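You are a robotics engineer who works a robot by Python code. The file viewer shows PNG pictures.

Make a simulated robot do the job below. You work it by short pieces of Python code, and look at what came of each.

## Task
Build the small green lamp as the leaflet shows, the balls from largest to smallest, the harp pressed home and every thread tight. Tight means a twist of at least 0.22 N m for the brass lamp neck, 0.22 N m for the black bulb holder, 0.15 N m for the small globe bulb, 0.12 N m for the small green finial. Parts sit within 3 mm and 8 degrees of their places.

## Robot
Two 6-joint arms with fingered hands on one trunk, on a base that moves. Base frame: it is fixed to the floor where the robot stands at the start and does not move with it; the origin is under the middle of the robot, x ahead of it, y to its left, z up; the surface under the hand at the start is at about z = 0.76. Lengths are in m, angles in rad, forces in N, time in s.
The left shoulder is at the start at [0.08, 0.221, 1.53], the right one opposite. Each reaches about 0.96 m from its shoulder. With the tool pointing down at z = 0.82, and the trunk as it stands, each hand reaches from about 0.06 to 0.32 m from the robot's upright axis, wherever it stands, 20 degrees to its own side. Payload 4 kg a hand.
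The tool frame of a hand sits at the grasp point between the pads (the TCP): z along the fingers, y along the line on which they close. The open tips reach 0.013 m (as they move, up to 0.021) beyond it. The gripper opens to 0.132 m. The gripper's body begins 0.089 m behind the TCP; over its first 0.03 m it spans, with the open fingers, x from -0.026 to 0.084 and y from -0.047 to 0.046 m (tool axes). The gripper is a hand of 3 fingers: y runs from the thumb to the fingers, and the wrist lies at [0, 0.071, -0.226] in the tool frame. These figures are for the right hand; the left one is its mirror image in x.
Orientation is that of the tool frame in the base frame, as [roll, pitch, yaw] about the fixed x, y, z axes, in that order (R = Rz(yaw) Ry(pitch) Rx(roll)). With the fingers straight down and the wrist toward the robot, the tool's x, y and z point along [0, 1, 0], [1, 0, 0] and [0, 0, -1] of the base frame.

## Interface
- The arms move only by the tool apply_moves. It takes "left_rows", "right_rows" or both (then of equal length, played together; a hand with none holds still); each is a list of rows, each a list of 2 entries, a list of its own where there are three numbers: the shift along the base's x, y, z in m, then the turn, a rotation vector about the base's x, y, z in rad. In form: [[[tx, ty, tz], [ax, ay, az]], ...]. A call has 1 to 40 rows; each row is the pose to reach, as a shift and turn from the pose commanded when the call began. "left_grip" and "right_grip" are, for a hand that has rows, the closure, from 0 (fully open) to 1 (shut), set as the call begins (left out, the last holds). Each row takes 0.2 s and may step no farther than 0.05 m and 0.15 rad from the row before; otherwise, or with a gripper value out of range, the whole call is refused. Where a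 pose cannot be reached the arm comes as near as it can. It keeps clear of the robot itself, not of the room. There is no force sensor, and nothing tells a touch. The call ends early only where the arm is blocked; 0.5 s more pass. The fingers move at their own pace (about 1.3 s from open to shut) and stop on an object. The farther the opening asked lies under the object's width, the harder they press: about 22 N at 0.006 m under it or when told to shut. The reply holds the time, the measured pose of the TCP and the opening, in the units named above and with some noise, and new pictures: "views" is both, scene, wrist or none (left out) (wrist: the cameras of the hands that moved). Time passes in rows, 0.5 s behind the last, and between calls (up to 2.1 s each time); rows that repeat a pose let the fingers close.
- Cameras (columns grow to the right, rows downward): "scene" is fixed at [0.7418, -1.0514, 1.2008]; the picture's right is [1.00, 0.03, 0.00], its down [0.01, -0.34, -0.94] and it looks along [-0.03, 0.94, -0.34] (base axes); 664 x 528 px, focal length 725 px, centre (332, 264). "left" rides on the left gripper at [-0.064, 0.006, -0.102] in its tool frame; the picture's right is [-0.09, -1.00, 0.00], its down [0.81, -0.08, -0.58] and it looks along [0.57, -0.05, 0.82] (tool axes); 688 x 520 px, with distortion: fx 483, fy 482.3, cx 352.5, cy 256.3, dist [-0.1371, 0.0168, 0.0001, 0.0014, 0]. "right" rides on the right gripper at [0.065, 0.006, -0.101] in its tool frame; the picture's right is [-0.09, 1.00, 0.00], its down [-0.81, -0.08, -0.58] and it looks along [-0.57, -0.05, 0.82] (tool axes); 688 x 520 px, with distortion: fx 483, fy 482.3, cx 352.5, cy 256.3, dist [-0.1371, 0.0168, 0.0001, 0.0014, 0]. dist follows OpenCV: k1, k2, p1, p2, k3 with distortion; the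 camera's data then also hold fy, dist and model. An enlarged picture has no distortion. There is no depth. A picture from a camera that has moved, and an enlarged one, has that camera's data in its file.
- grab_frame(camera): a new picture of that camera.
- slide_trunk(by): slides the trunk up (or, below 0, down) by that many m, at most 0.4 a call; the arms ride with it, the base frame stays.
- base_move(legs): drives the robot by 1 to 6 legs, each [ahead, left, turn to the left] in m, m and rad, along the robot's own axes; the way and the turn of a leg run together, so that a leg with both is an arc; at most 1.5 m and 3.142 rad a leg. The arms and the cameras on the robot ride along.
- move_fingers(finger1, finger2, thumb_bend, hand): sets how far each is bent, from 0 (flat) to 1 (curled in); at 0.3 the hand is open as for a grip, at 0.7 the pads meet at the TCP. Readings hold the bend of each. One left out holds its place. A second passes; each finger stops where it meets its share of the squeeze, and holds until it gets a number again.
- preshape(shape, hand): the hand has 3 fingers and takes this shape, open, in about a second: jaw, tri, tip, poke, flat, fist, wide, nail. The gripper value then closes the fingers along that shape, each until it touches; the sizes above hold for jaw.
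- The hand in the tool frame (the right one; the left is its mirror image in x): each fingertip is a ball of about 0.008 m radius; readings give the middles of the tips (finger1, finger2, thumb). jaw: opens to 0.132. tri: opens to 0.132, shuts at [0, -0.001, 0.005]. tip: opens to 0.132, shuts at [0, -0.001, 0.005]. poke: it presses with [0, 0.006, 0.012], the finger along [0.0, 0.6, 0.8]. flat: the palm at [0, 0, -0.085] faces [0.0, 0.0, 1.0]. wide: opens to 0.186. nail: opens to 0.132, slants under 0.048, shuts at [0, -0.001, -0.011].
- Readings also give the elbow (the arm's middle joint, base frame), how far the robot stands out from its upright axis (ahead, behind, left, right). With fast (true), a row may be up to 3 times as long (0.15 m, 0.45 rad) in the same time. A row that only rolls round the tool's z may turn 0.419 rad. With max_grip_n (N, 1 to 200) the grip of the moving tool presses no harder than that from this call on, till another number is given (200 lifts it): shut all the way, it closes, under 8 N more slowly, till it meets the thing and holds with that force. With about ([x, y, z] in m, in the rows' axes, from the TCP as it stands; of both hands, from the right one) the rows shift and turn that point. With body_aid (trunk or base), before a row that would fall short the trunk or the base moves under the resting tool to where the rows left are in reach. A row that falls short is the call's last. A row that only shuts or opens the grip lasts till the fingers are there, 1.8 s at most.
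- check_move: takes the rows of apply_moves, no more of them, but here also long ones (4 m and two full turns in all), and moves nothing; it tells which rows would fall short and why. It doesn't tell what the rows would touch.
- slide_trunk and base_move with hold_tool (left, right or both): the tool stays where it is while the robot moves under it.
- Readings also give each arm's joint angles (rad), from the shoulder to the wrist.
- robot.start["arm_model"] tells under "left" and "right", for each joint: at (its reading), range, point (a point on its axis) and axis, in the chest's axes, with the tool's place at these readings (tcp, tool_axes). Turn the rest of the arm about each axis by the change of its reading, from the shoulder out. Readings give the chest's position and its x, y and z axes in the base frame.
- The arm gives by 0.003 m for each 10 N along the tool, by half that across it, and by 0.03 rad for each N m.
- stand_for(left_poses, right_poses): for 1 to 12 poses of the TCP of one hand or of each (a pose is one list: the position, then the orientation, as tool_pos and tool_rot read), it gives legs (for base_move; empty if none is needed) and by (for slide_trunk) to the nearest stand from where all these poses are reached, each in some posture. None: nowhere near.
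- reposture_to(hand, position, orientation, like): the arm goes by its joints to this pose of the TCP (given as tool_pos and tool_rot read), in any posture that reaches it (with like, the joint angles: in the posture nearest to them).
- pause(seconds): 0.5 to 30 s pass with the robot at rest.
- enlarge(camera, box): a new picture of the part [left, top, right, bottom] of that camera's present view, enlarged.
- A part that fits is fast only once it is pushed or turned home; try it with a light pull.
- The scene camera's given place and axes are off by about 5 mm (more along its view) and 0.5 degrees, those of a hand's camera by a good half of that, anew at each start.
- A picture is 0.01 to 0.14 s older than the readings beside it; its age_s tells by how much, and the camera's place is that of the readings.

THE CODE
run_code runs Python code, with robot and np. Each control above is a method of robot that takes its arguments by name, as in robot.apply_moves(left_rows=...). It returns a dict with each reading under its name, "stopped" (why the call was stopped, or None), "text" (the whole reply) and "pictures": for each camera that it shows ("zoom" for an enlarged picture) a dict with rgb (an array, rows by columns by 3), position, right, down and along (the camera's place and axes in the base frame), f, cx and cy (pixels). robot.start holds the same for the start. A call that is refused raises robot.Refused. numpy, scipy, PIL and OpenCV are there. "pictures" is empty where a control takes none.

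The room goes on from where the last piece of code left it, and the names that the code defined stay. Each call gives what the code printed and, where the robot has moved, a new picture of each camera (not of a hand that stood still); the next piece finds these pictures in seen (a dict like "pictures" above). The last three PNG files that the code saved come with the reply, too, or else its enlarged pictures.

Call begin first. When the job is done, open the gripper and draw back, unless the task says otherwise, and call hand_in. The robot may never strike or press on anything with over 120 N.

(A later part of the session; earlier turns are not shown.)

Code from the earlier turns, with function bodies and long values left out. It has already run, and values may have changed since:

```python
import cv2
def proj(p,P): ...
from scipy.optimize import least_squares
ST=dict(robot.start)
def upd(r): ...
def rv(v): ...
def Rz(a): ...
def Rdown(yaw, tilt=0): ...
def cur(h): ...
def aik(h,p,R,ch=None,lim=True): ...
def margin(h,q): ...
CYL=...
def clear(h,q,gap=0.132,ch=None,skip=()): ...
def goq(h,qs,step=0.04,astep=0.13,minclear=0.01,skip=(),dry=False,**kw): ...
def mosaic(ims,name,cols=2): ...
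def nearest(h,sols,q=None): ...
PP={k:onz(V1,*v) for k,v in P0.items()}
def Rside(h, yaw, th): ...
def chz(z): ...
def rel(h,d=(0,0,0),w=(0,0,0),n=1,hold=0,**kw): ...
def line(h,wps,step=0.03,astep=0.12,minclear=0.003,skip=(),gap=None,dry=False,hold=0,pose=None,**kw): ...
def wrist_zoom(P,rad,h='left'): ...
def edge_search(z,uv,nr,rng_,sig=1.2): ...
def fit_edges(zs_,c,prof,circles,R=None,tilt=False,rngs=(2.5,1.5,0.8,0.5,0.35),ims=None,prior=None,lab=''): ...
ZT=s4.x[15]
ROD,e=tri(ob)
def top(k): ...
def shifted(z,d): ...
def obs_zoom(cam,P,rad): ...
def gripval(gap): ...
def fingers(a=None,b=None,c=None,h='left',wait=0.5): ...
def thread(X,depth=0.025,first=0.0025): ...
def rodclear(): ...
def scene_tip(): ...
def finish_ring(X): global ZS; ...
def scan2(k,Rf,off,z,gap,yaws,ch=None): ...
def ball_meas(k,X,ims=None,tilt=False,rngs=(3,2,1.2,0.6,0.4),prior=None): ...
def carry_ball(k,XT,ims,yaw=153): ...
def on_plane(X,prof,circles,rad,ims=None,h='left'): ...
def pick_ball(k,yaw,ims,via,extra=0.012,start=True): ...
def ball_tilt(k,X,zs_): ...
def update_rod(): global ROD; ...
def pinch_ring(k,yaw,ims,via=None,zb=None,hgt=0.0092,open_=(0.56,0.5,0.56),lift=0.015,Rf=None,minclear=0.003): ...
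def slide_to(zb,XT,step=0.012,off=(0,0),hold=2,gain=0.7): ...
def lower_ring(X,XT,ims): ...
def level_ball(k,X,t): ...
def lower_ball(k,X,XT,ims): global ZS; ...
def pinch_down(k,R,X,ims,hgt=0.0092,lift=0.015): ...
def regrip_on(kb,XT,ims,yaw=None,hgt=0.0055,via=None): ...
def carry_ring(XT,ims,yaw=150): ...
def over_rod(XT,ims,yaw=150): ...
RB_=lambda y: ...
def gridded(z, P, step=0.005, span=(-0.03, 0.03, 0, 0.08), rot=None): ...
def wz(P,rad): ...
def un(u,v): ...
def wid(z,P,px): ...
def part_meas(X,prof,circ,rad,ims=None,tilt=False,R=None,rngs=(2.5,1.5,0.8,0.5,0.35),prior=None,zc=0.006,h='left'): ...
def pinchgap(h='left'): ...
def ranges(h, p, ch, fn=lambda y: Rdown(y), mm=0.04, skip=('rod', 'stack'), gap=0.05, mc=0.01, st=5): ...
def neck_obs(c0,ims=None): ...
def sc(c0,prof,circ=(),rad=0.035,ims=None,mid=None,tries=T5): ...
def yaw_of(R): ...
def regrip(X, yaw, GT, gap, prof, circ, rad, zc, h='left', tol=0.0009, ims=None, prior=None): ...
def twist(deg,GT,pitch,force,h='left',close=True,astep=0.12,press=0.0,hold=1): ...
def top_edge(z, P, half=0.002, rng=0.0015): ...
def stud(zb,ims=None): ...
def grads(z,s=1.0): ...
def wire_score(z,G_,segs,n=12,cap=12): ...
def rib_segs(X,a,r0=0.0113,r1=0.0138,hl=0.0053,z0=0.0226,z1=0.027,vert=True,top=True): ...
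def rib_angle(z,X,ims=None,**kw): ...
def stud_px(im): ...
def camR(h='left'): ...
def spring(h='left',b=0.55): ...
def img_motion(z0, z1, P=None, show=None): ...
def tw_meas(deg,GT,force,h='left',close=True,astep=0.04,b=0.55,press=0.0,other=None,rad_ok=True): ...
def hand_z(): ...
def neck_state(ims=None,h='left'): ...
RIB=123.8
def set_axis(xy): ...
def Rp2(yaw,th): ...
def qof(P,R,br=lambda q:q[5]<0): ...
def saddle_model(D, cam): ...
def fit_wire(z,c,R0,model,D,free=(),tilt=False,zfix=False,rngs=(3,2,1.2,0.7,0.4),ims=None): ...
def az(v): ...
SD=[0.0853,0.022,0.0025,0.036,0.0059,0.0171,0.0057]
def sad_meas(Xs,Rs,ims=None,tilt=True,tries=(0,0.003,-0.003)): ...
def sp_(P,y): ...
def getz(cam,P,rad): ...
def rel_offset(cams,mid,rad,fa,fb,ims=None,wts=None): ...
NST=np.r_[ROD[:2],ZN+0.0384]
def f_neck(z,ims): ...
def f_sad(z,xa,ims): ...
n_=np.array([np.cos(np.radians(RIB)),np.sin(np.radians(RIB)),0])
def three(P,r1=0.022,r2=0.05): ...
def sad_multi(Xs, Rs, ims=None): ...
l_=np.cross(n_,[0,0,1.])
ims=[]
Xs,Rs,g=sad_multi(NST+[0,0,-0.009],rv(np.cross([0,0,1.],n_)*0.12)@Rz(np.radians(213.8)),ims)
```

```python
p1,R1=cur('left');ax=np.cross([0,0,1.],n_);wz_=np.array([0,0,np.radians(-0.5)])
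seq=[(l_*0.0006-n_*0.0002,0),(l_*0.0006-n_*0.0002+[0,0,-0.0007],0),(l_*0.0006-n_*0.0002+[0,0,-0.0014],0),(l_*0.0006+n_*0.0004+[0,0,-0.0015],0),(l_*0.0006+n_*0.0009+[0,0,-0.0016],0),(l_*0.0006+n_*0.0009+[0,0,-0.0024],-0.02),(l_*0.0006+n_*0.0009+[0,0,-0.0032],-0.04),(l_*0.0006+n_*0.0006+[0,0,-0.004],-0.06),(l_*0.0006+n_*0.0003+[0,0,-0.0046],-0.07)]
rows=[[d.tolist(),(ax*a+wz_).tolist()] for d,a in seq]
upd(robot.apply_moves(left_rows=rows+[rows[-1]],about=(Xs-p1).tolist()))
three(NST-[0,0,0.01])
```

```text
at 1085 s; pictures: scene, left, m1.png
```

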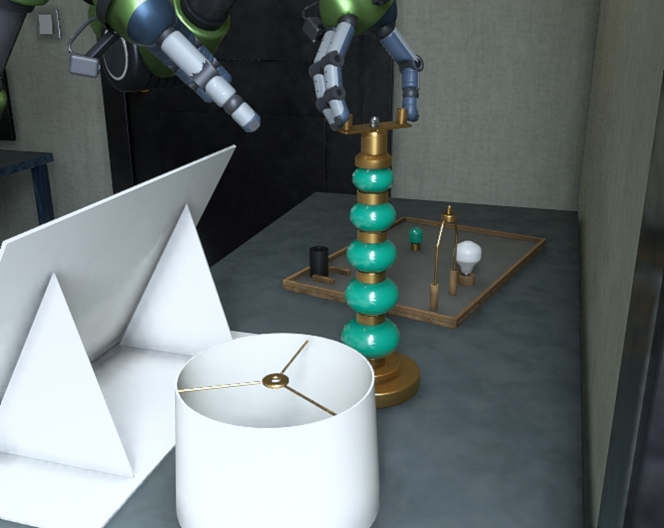

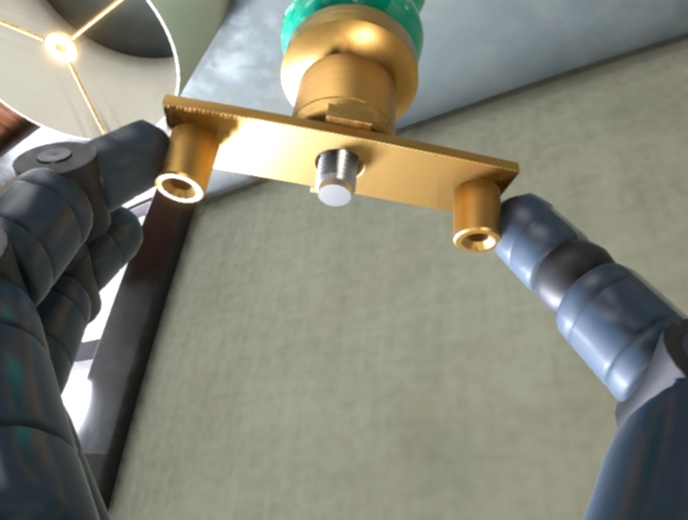

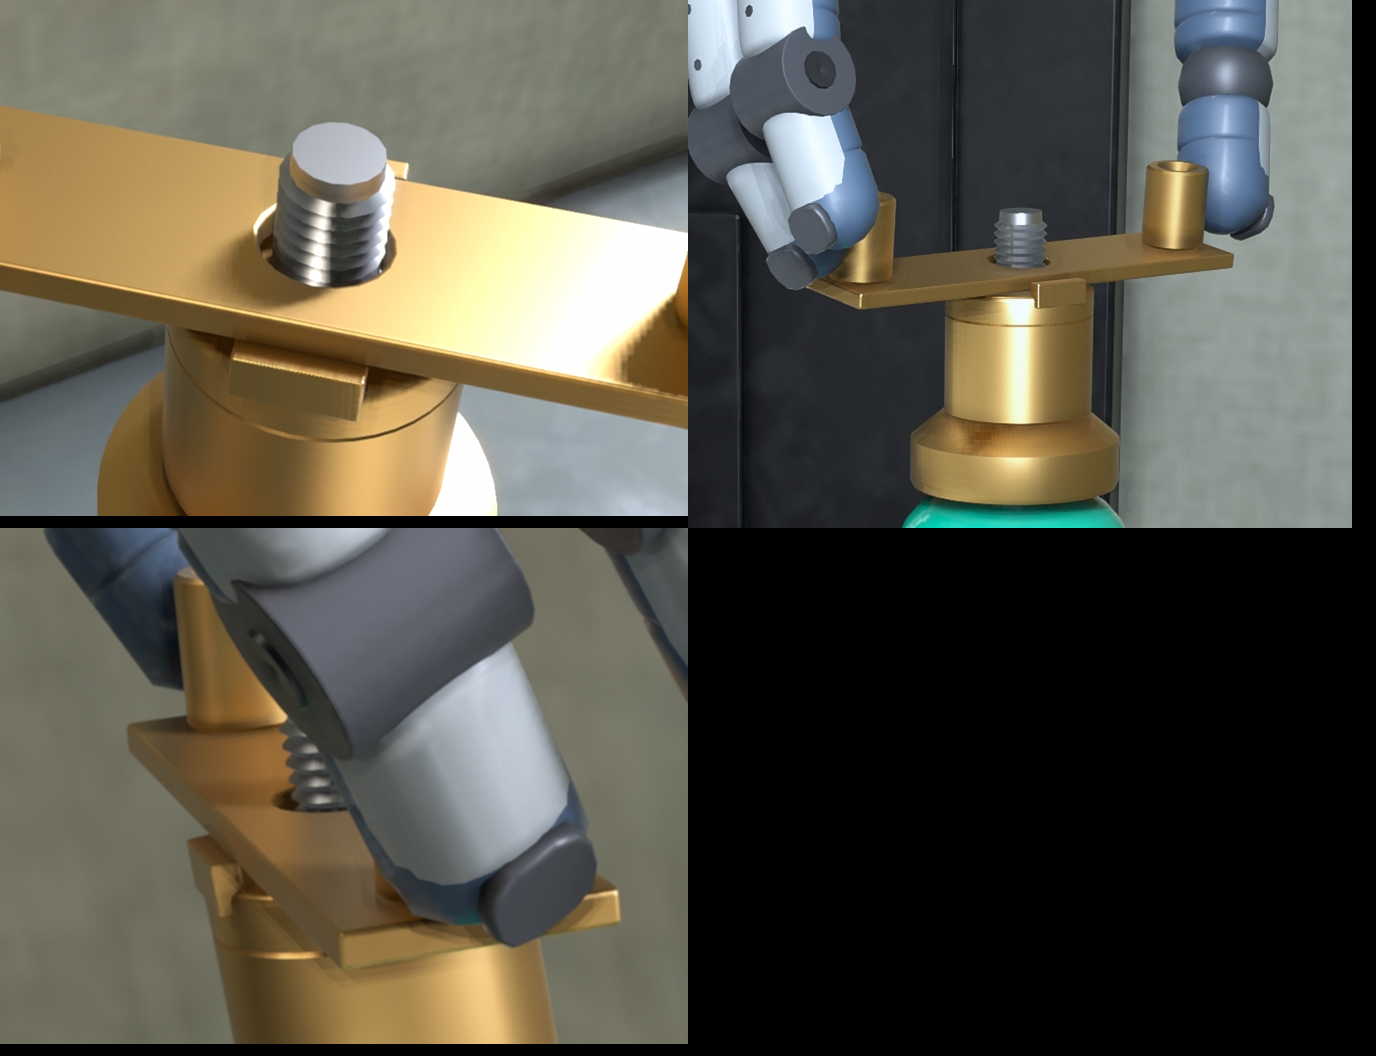

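```python
rel('left',[0,0,0.0012],n=1,hold=1)
ims=[];Xs,Rs,g=sad_multi(NST+[0,0,-0.0125]+n_*0.0007,rv(-ax*0.1)@Rz(np.radians(213.8)),ims)
rel('left',-n_*0.0016,n=3,hold=1)
Xs,Rs,g=sad_multi(Xs-n_*0.0005,Rs,ims)
three(NST-[0,0,0.01])
```

```text
left 0.68 scene 0.71 off n 0.94 l 0.21 z -12.10 az 214.0 roll -5.7 pitch -0.0 [np.float64(0.64), np.float64(0.72)]
left 0.68 scene 0.73 off n 1.35 l 0.40 z -11.44 az 213.6 roll -7.1 pitch -0.1 [np.float64(0.55), np.float64(0.73)]
at 1087 s; pictures: scene, m1.png
```

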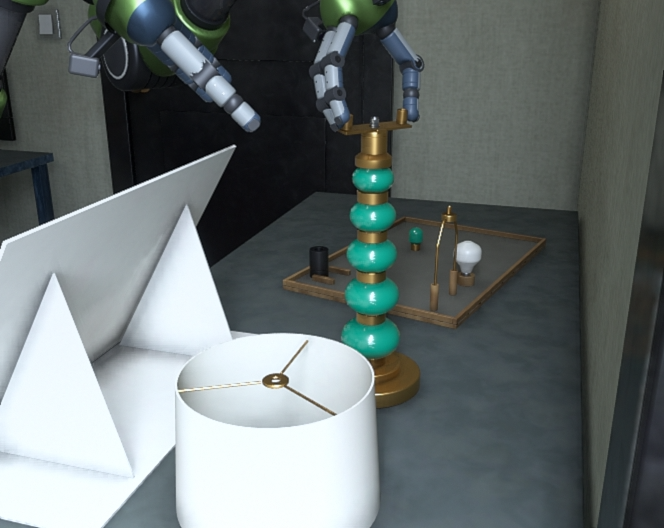

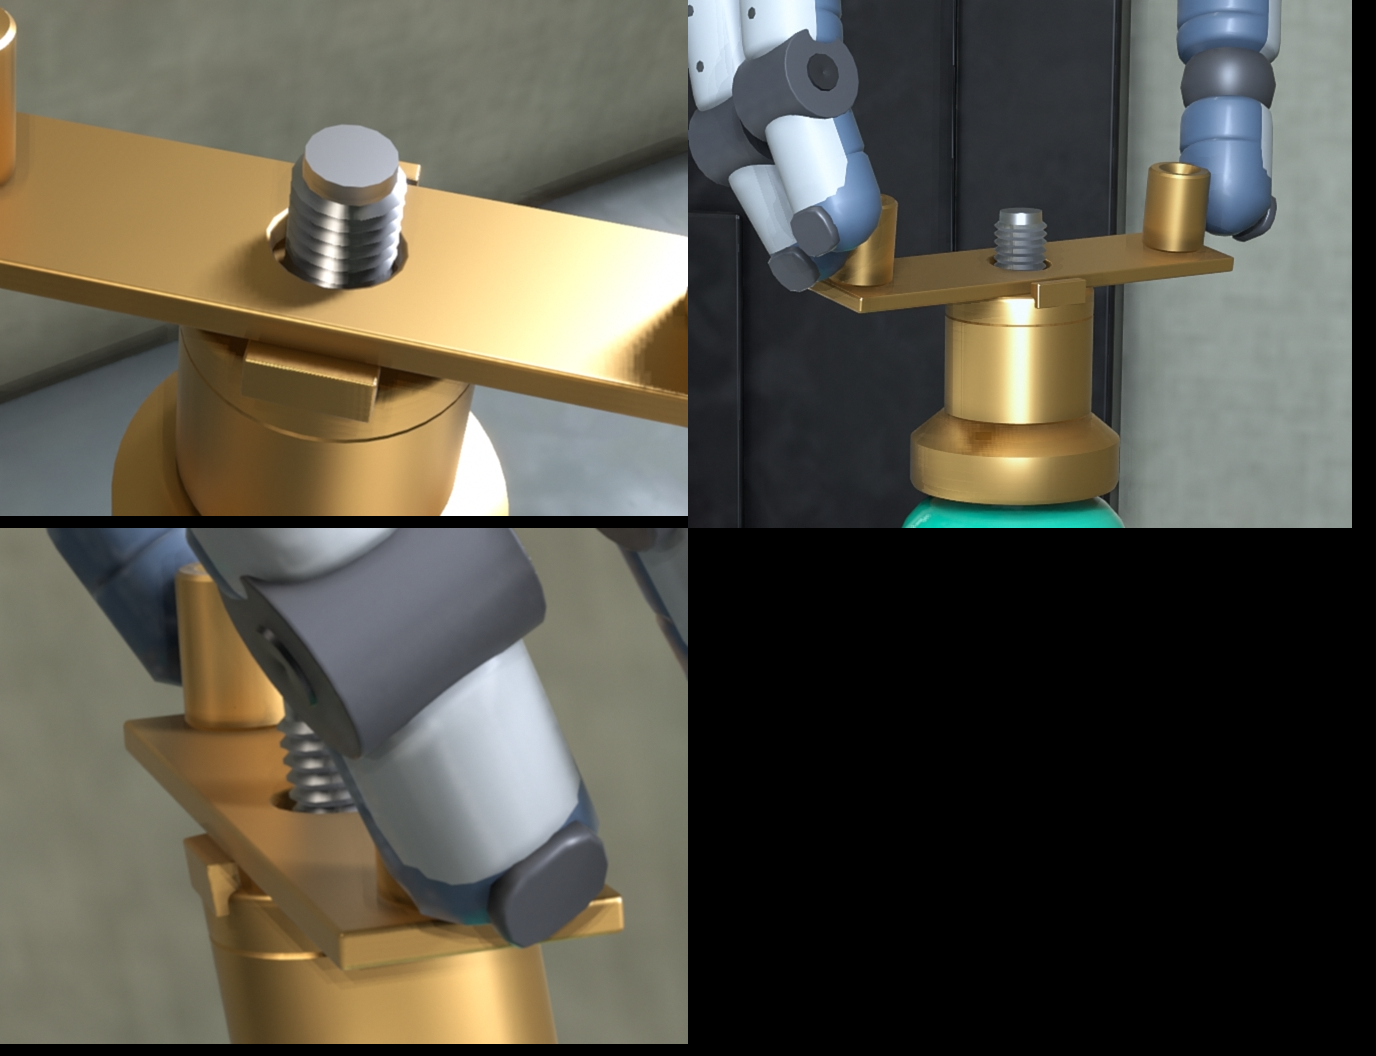

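```python
seq=[[0,0,0.0011],-n_*0.0007+[0,0,0.0011],-n_*0.0014+[0,0,0.0011]]
rows=[[list(map(float,d)),[0,0,0]] for d in seq];upd(robot.apply_moves(left_rows=rows+[rows[-1]]))
ims=[];Xs,Rs,g=sad_multi(NST+[0,0,-0.012]+n_*0.0002,Rs,ims)
three(NST-[0,0,0.01])
```

```text
left 0.68 scene 0.7 off n 0.10 l 0.57 z -11.58 az 213.7 roll -6.1 pitch -0.3 [np.float64(0.44), np.float64(0.71)]
at 1087 s; pictures: scene, m1.png
```

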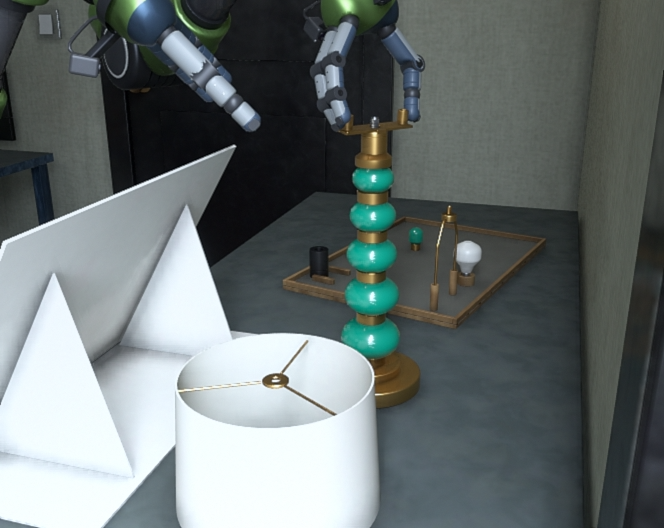

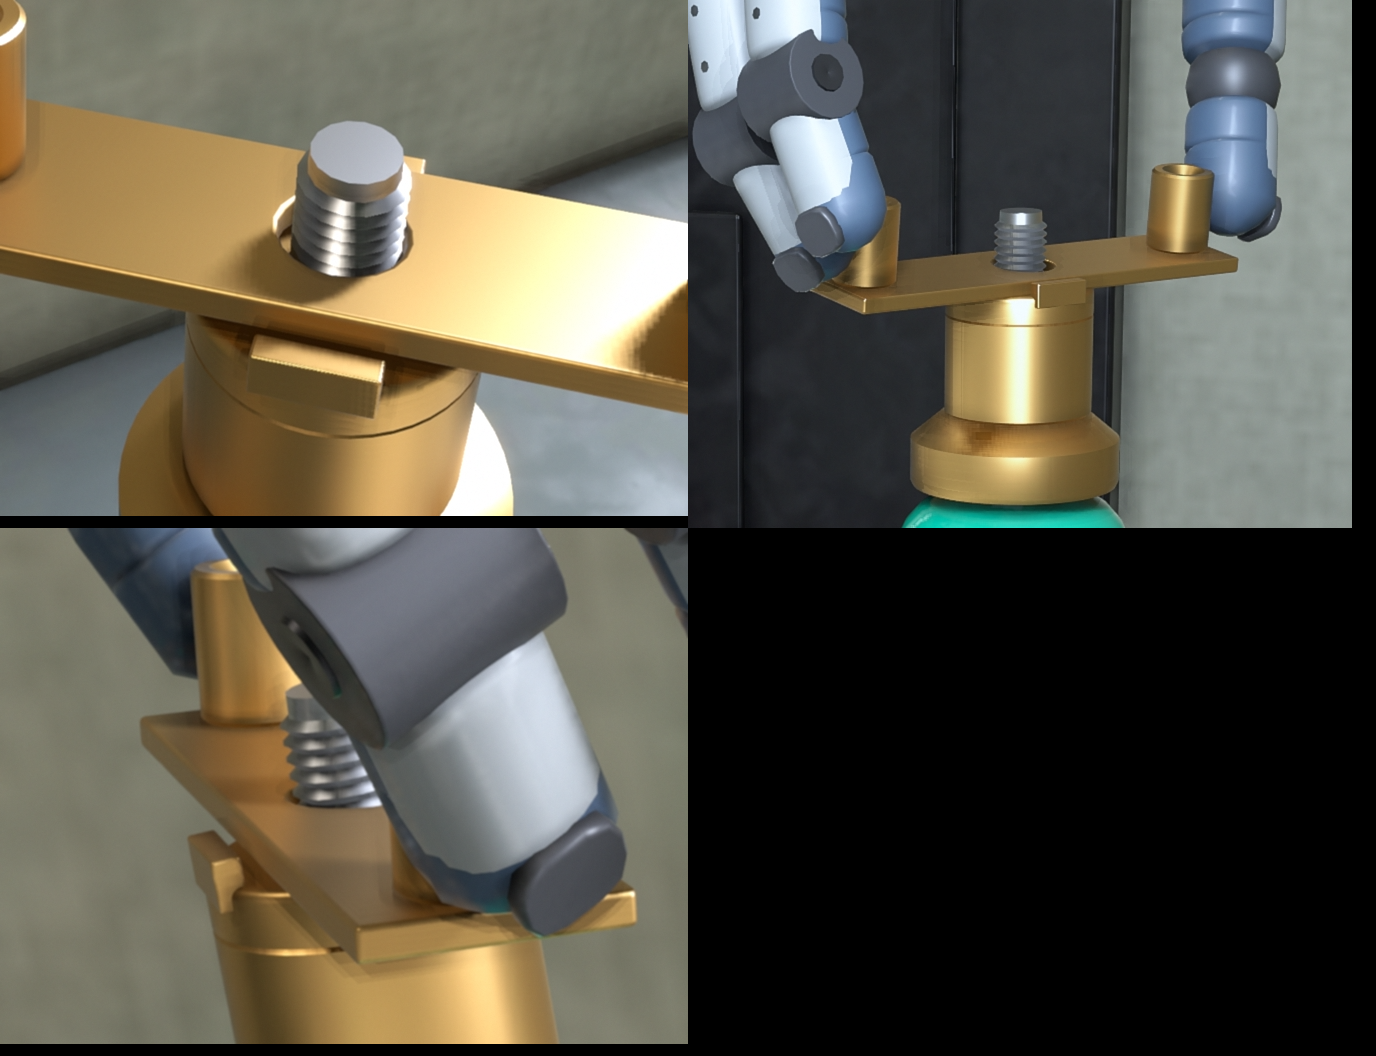

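```python
p1,R1=cur('left')
seq=[(-n_*0.0003+[0,0,-0.0008],0),(-n_*0.0004+[0,0,-0.0016],0.01),(-n_*0.0004+[0,0,-0.0024],0.03),(-n_*0.0003+[0,0,-0.0032],0.05),(-n_*0.0002+[0,0,-0.0038],0.06)]
rows=[[d.tolist(),(ax*a).tolist()] for d,a in seq]
upd(robot.apply_moves(left_rows=rows+[rows[-1]],about=(Xs-p1).tolist()))
ims=[];Xs,Rs,g=sad_multi(NST+[0,0,-0.014],Rz(np.radians(213.8)),ims)
three(NST-[0,0,0.01])
```

```text
left 0.67 scene 0.71 off n 0.50 l 0.73 z -12.72 az 213.2 roll -0.7 pitch -0.1 [np.float64(0.57), np.float64(0.66)]
at 1089 s; pictures: scene, left, m1.png
```

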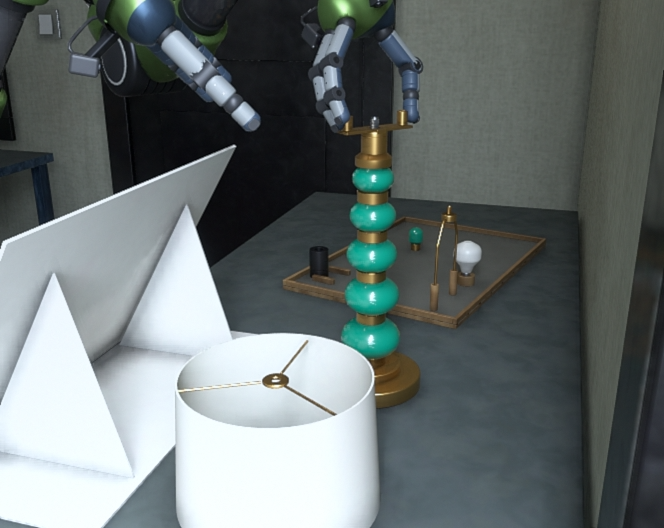

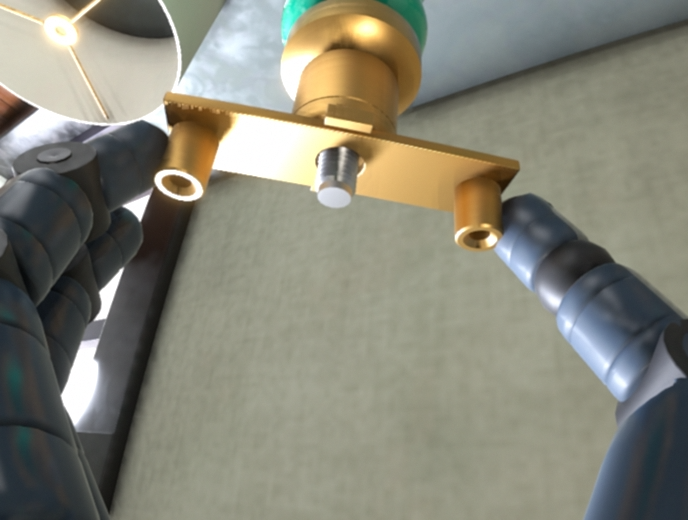

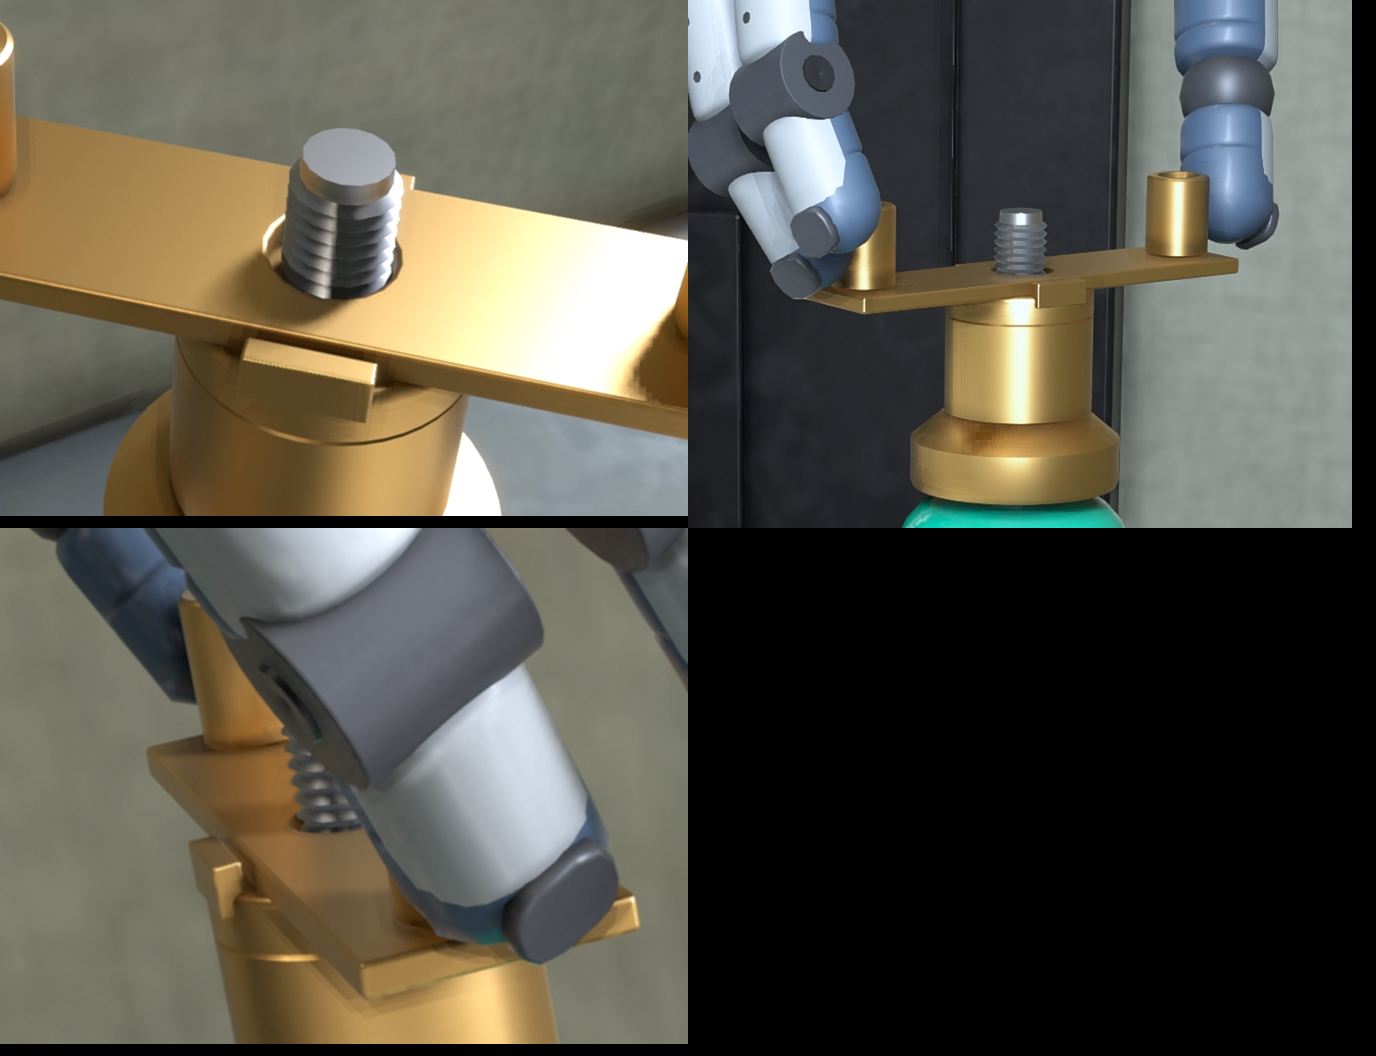

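```python
rel('left',-l_*0.0004+[0,0,-0.002],n=2,hold=2)
Xs,Rs,g=sad_multi(Xs-[0,0,0.001],Rs)
fingers(0.38,None,0.38)
Xs,Rs,g=sad_multi(Xs,Rs)
rel('left',[0,0,0.03],n=3,hold=1)
mosaic([obs_zoom('scene',NST-[0,0,0.01],0.04)['rgb'],np.rot90(obs_zoom('right',NST-[0,0,0.01],0.03)['rgb'],2)],'m1.png',2)
```

```text
left 0.71 scene 0.71 off n 0.51 l 0.66 z -12.72 az 213.2 roll -0.7 pitch 0.0 [np.float64(0.59), np.float64(0.62)]
tips [[-11.5, 61.0, 5.6], [12.3, 63.4, 5.5], [0.4, -62.1, 5.4]] [0.38, 0.37, 0.37]
left 0.71 scene 0.72 off n 0.30 l 0.84 z -12.69 az 213.4 roll -0.2 pitch 0.0 [np.float64(0.52), np.float64(0.68)]
at 1093 s; pictures: scene, left, m1.png
```

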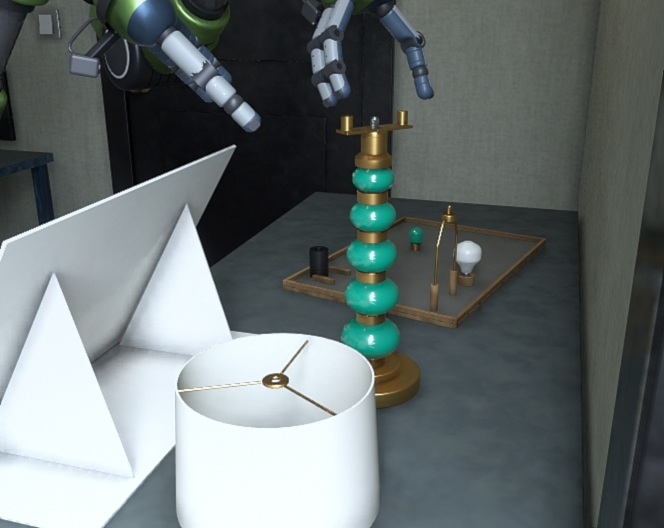

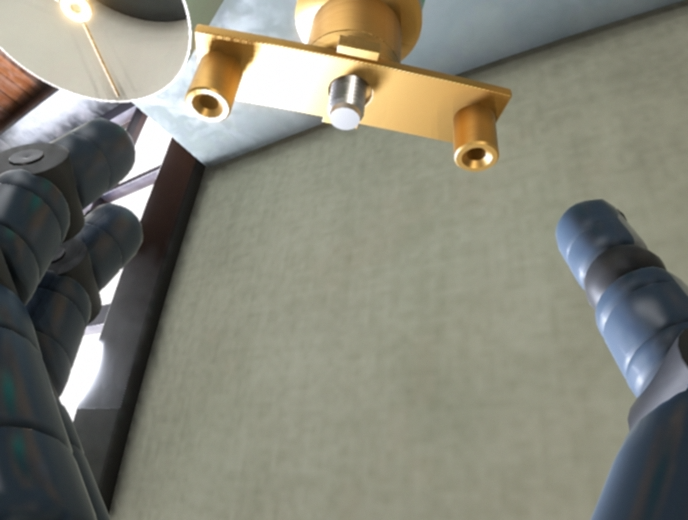

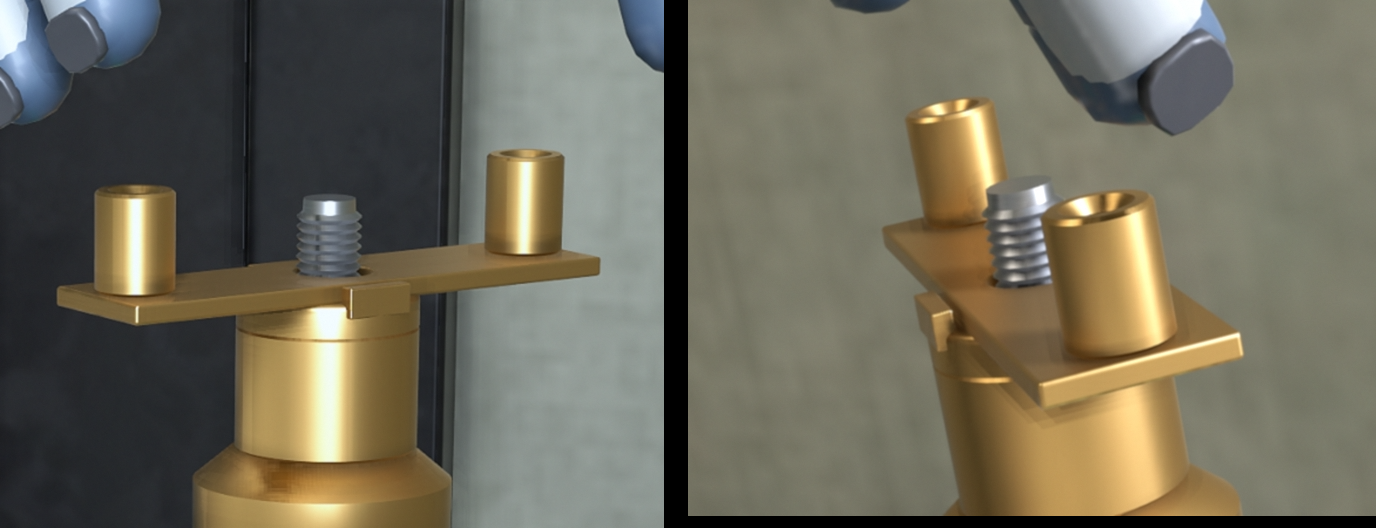

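```python
mosaic([obs_zoom('scene',NST-[0,0,0.014],0.016)['rgb'],np.rot90(obs_zoom('right',NST-[0,0,0.014]+n_*0.008,0.012)['rgb'],2),np.rot90(wrist_zoom(NST-[0,0,0.014]+n_*0.01,0.014)['rgb'],2)],'m1.png',2)
```

```text
at 1093 s; pictures: m1.png
```

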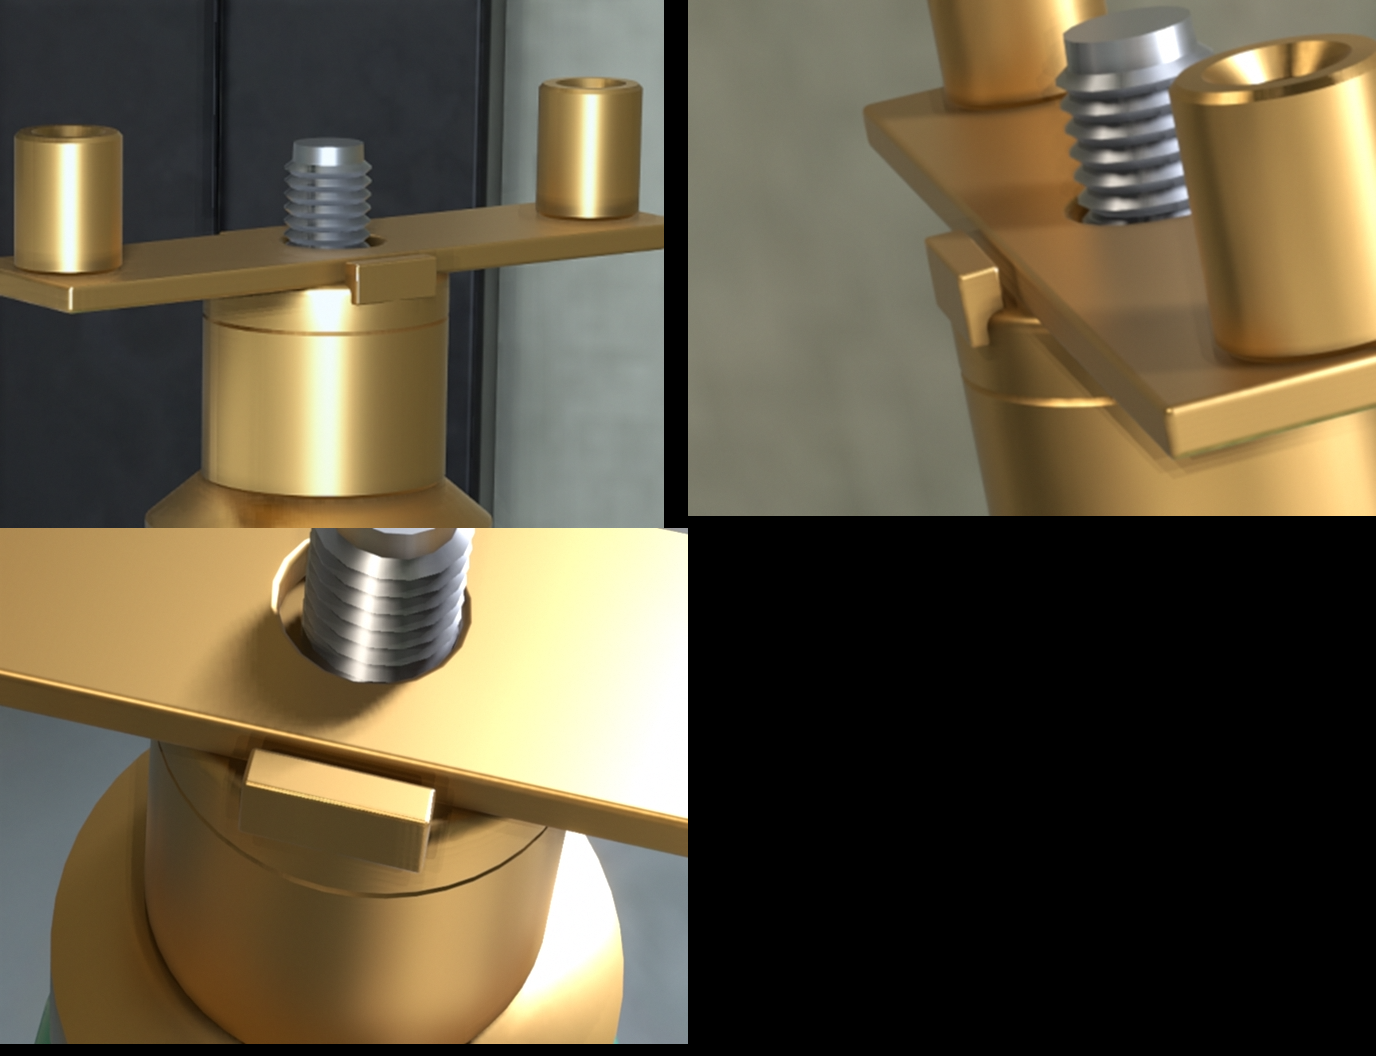

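```python
ZSD=NST[2]-0.0139+0.0025   # saddle's top face
SAZ=33.6;l_=np.array([np.cos(np.radians(SAZ)),np.sin(np.radians(SAZ)),0])
for k,s in(('slA',1),('slB',-1)): CYL[k]=[*(ROD[:2]+s*0.036*l_[:2]),0.008,ZSD+0.0148]
def set_axis(xy):
    d=np.array(xy)-ROD[:2];ROD[:2]=xy;NST[:2]=xy
    for kk in('rod','base','base2','stack','neck','holderL','bulbL','slA','slB'):
        if kk in CYL: CYL[kk][0]+=d[0];CYL[kk][1]+=d[1]
HP_=np.r_[PP['holder'][:2],ZT];GTH=np.array([0,0.001,0.041])
for y in (200,215,230,245):
    R=Rdown(np.radians(y));q=[q for q in aik('left',HP_-R@GTH,R) if q[5]<0 and q[6]<0]
    if q: print(y,q[0].round(2),clear('left',q[0],0.05,skip=('holder',)),round(margin('left',q[0]),2))
R=Rdown(np.radians(215));p=HP_-R@GTH
p1,R1=cur('left');q1=nearest('left',aik('left',p1+[0,0.1,0.01],R1));q2=[q for q in aik('left',np.r_[0.74,0.08,1.0],Rside('left',np.radians(205),0.15)) if q[5]<0 and q[6]<0][0];q3=[q for q in aik('left',p+[0,0,0.06],R) if q[5]<0 and q[6]<0][0]
goq('left',[q1,q2,q3],grip=gripval(0.052))
line('left',[(p+[0,0,0.03],R)],hold=2,step=0.015)
z=wrist_zoom(HP_+[0,0,0.03],0.04);mosaic([np.rot90(z['rgb'],2)],'m1.png',1)
```

```text
200 [-0.04  0.01  0.    1.75 -0.44 -1.22 -2.43] (0.018, 'rim') 0.57
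215 [-0.07  0.05  0.    1.71 -0.57 -1.36 -2.17] (0.018, 'rim') 0.65
230 [-0.09  0.09  0.    1.66 -0.66 -1.51 -1.94] (0.019, 'rim') 0.5
245 [-0.1   0.14  0.    1.6  -0.7  -1.67 -1.72] (0.02, 'rim') 0.34
rows 15 clear (0.024, 'slB') margin 0.206
left pos [0.6866 0.0955 0.8673] rot [ 3.141  0.002 -0.962] gap 0.0518 q [-0.068  0.073  0.     1.859 -0.559 -1.497 -2.264] t 1096.9
line 2 clear (0.018, 'holder') margin 0.54 arms 0.239
at 1098 s; pictures: scene, left, m1.png
```

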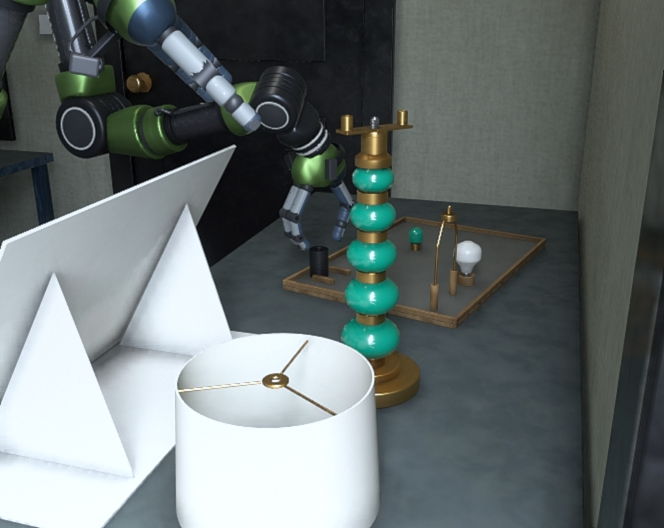

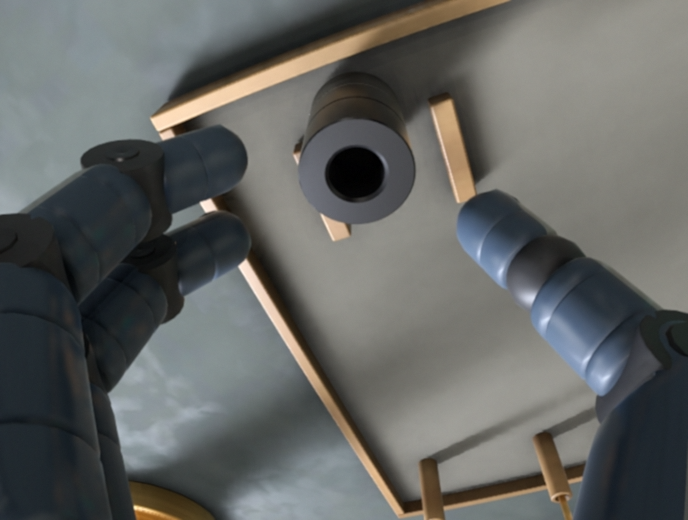

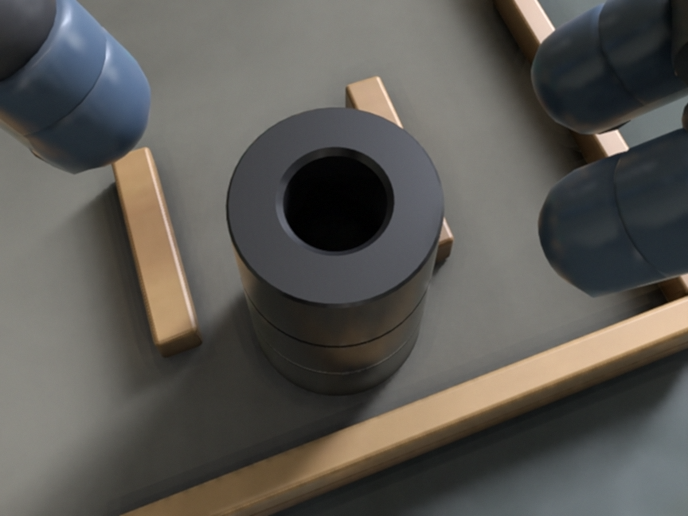

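```python
HOLP=[(0.0157,0),(0.016,0.0003),(0.016,0.0477),(0.0157,0.048)];HOLC=[(0.0158,0.048),(0.00875,0.048)]
ims=[];X,RX,inl=fit_edges(z,HP_,HOLP,HOLC,ims=ims);print(X,inl)
GTH=np.array([0,0.0012,0.040])
line('left',[(X-R@GTH,R)],hold=2,step=0.01,skip=('holder',))
X,RX=part_meas(X,HOLP,HOLC,0.04,ims,zc=0.03);p1,R1=cur('left');XT=R1.T@(X-p1);print(XT*1000)
mosaic(ims,'m1.png',2)
```

```text
[0.6819 0.094  0.7677] [0.91]
line 3 clear (0.017, 'rim') margin 0.60 arms 0.241
part [0.6828 0.0936 0.7671] [-0. -0.  1.] [0.85]
[-1.7095  0.8204 42.0008]
at 1099 s; pictures: scene, left, m1.png
```

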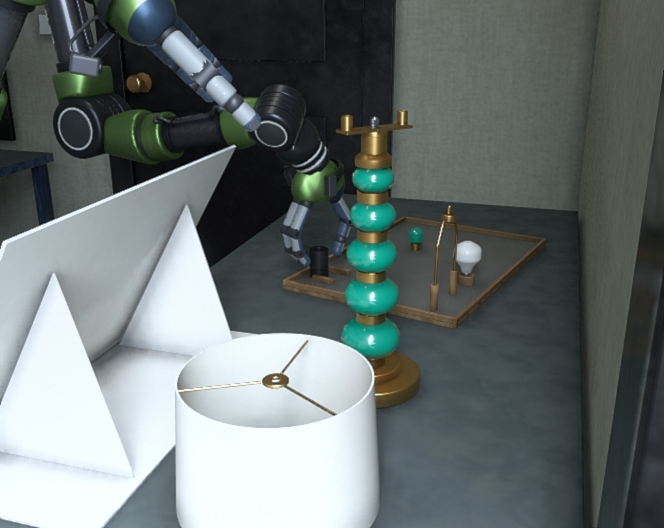

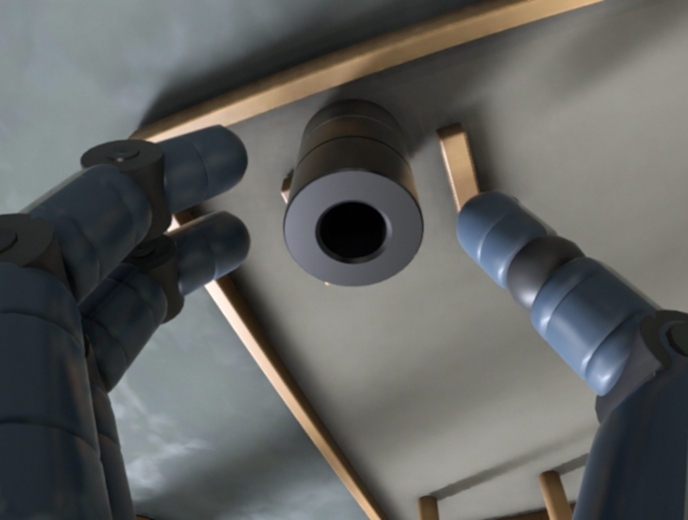

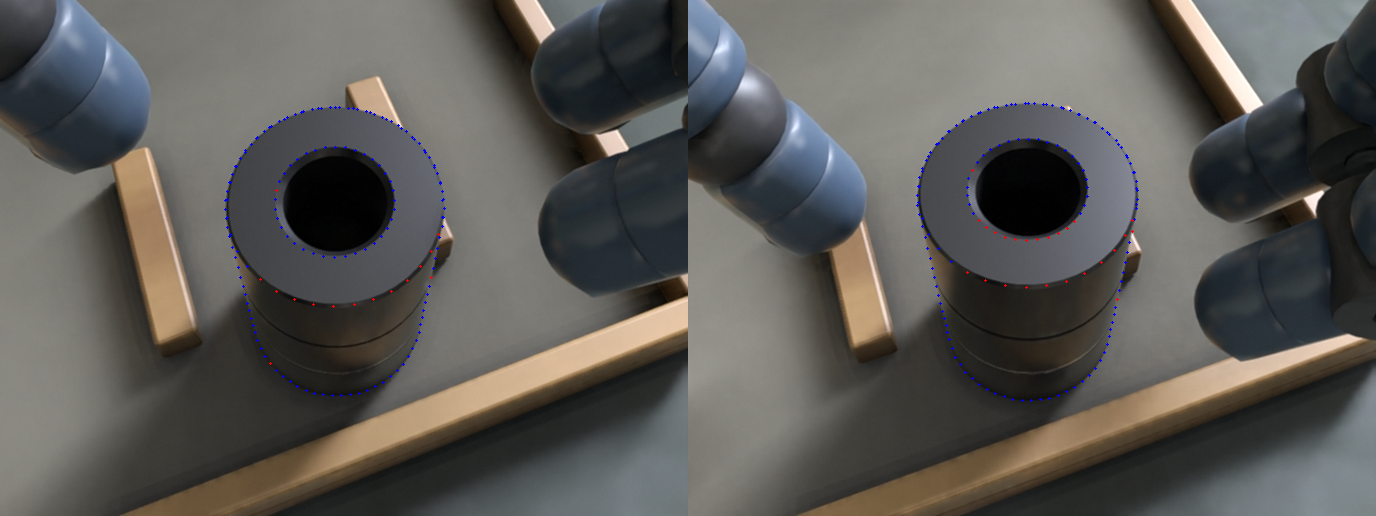

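```python
HOLC=[(0.0156,0.048),(0.00875,0.048)]
for k in range(4):
    e=XT-GTH
    if np.linalg.norm(e[:2])<0.0006: break
    rel('left',R1@e*0.8,hold=1);X,RX=part_meas(X,HOLP,HOLC,0.04,None,zc=0.03);p1,R1=cur('left');XT=R1.T@(X-p1);print(XT*1000)
rel('left',hold=6,grip=1.0,max_grip_n=12);print(ST['left_finger_gap'],ST['left_fingertips'])
rel('left',[0,0,0.03],n=4,hold=1)
p1,R1=cur('left');ims=[];X,RX=part_meas(p1+R1@XT,HOLP,HOLC,0.04,ims,zc=0.03,tilt=True);XT=R1.T@(X-p1);AXT=R1.T@RX[:,2];print(XT*1000,AXT,ST['left_finger_gap'])
mosaic(ims,'m1.png',1)
```

```text
part [0.6821 0.0938 0.7673] [ 0. -0.  1.] [0.94]
[-0.9136  1.0378 41.3001]
part [0.6826 0.0951 0.7664] [ 0. -0.  1.] [0.91]
[ 0.5666  0.6193 39.3344]
part [0.6817 0.0925 0.7675] [ 0. -0.  1.] [0.93]
[ 0.1255  0.9336 39.5342]
0.0236 [[-0.0126, 0.0185, 0.0047], [0.0123, 0.0211, 0.0055], [0.0007, -0.0197, 0.0039]]
part [0.6799 0.0936 0.7966] [-0.0163 -0.0204  0.9997] [0.86]
[-0.0693  1.2602 39.1497] [ 0.0152  0.0225 -0.9996] 0.0244
at 1105 s; pictures: scene, left, m1.png
```

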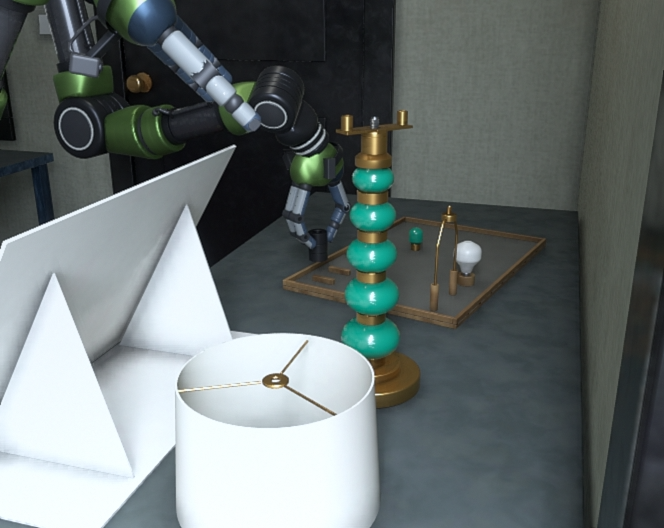

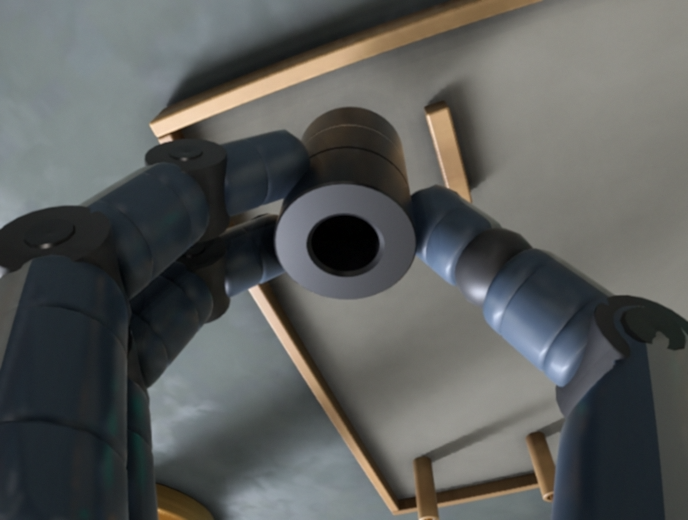

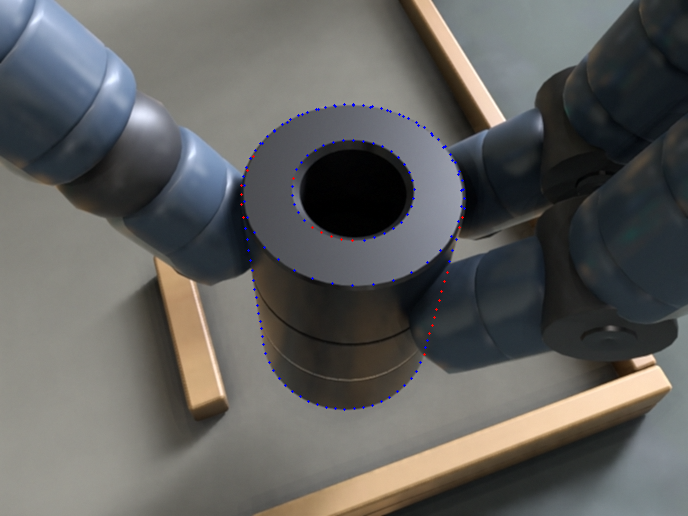

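```python
CYL.pop('holder',None)
p1,R1=cur('left');line('left',[(p1+[0.02,0,0.08],Rz(np.radians(-10))@R1)],step=0.02)
for zt in(1.11,1.17,1.25):
  for zc in(1.38,1.42,1.46,1.50,1.54,1.58):
    print(zt,zc,[r for r in ranges('left',np.r_[ROD[:2],zt],chz(zc),skip=('rod','stack','neck')) if r[2]=='-'],end=' | ')
  print()
```

```text
line 5 clear (0.062, 'rim') margin 0.49 arms 0.242
1.11 1.38 [(45, 125, '-'), (150, 235, '-')] | 1.11 1.42 [(25, 125, '-'), (150, 250, '-')] | 1.11 1.46 [(30, 125, '-'), (150, 245, '-')] | 1.11 1.5 [(40, 125, '-'), (150, 240, '-')] | 1.11 1.54 [(45, 125, '-'), (150, 230, '-')] | 1.11 1.58 [(55, 130, '-'), (150, 220, '-')] | 
1.17 1.38 [(55, 125, '-'), (155, 225, '-')] | 1.17 1.42 [(45, 125, '-'), (155, 230, '-')] | 1.17 1.46 [(35, 125, '-'), (150, 240, '-')] | 1.17 1.5 [(30, 125, '-'), (150, 250, '-')] | 1.17 1.54 [(35, 125, '-'), (150, 245, '-')] | 1.17 1.58 [(40, 125, '-'), (150, 235, '-')] | 
1.25 1.38 [(65, 120, '-'), (155, 215, '-')] | 1.25 1.42 [(60, 125, '-'), (155, 220, '-')] | 1.25 1.46 [(55, 125, '-'), (155, 225, '-')] | 1.25 1.5 [(45, 125, '-'), (155, 230, '-')] | 1.25 1.54 [(35, 125, '-'), (150, 240, '-')] | 1.25 1.58 [(30, 125, '-'), (150, 250, '-')] |
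at 1106 s; pictures: scene, left
```

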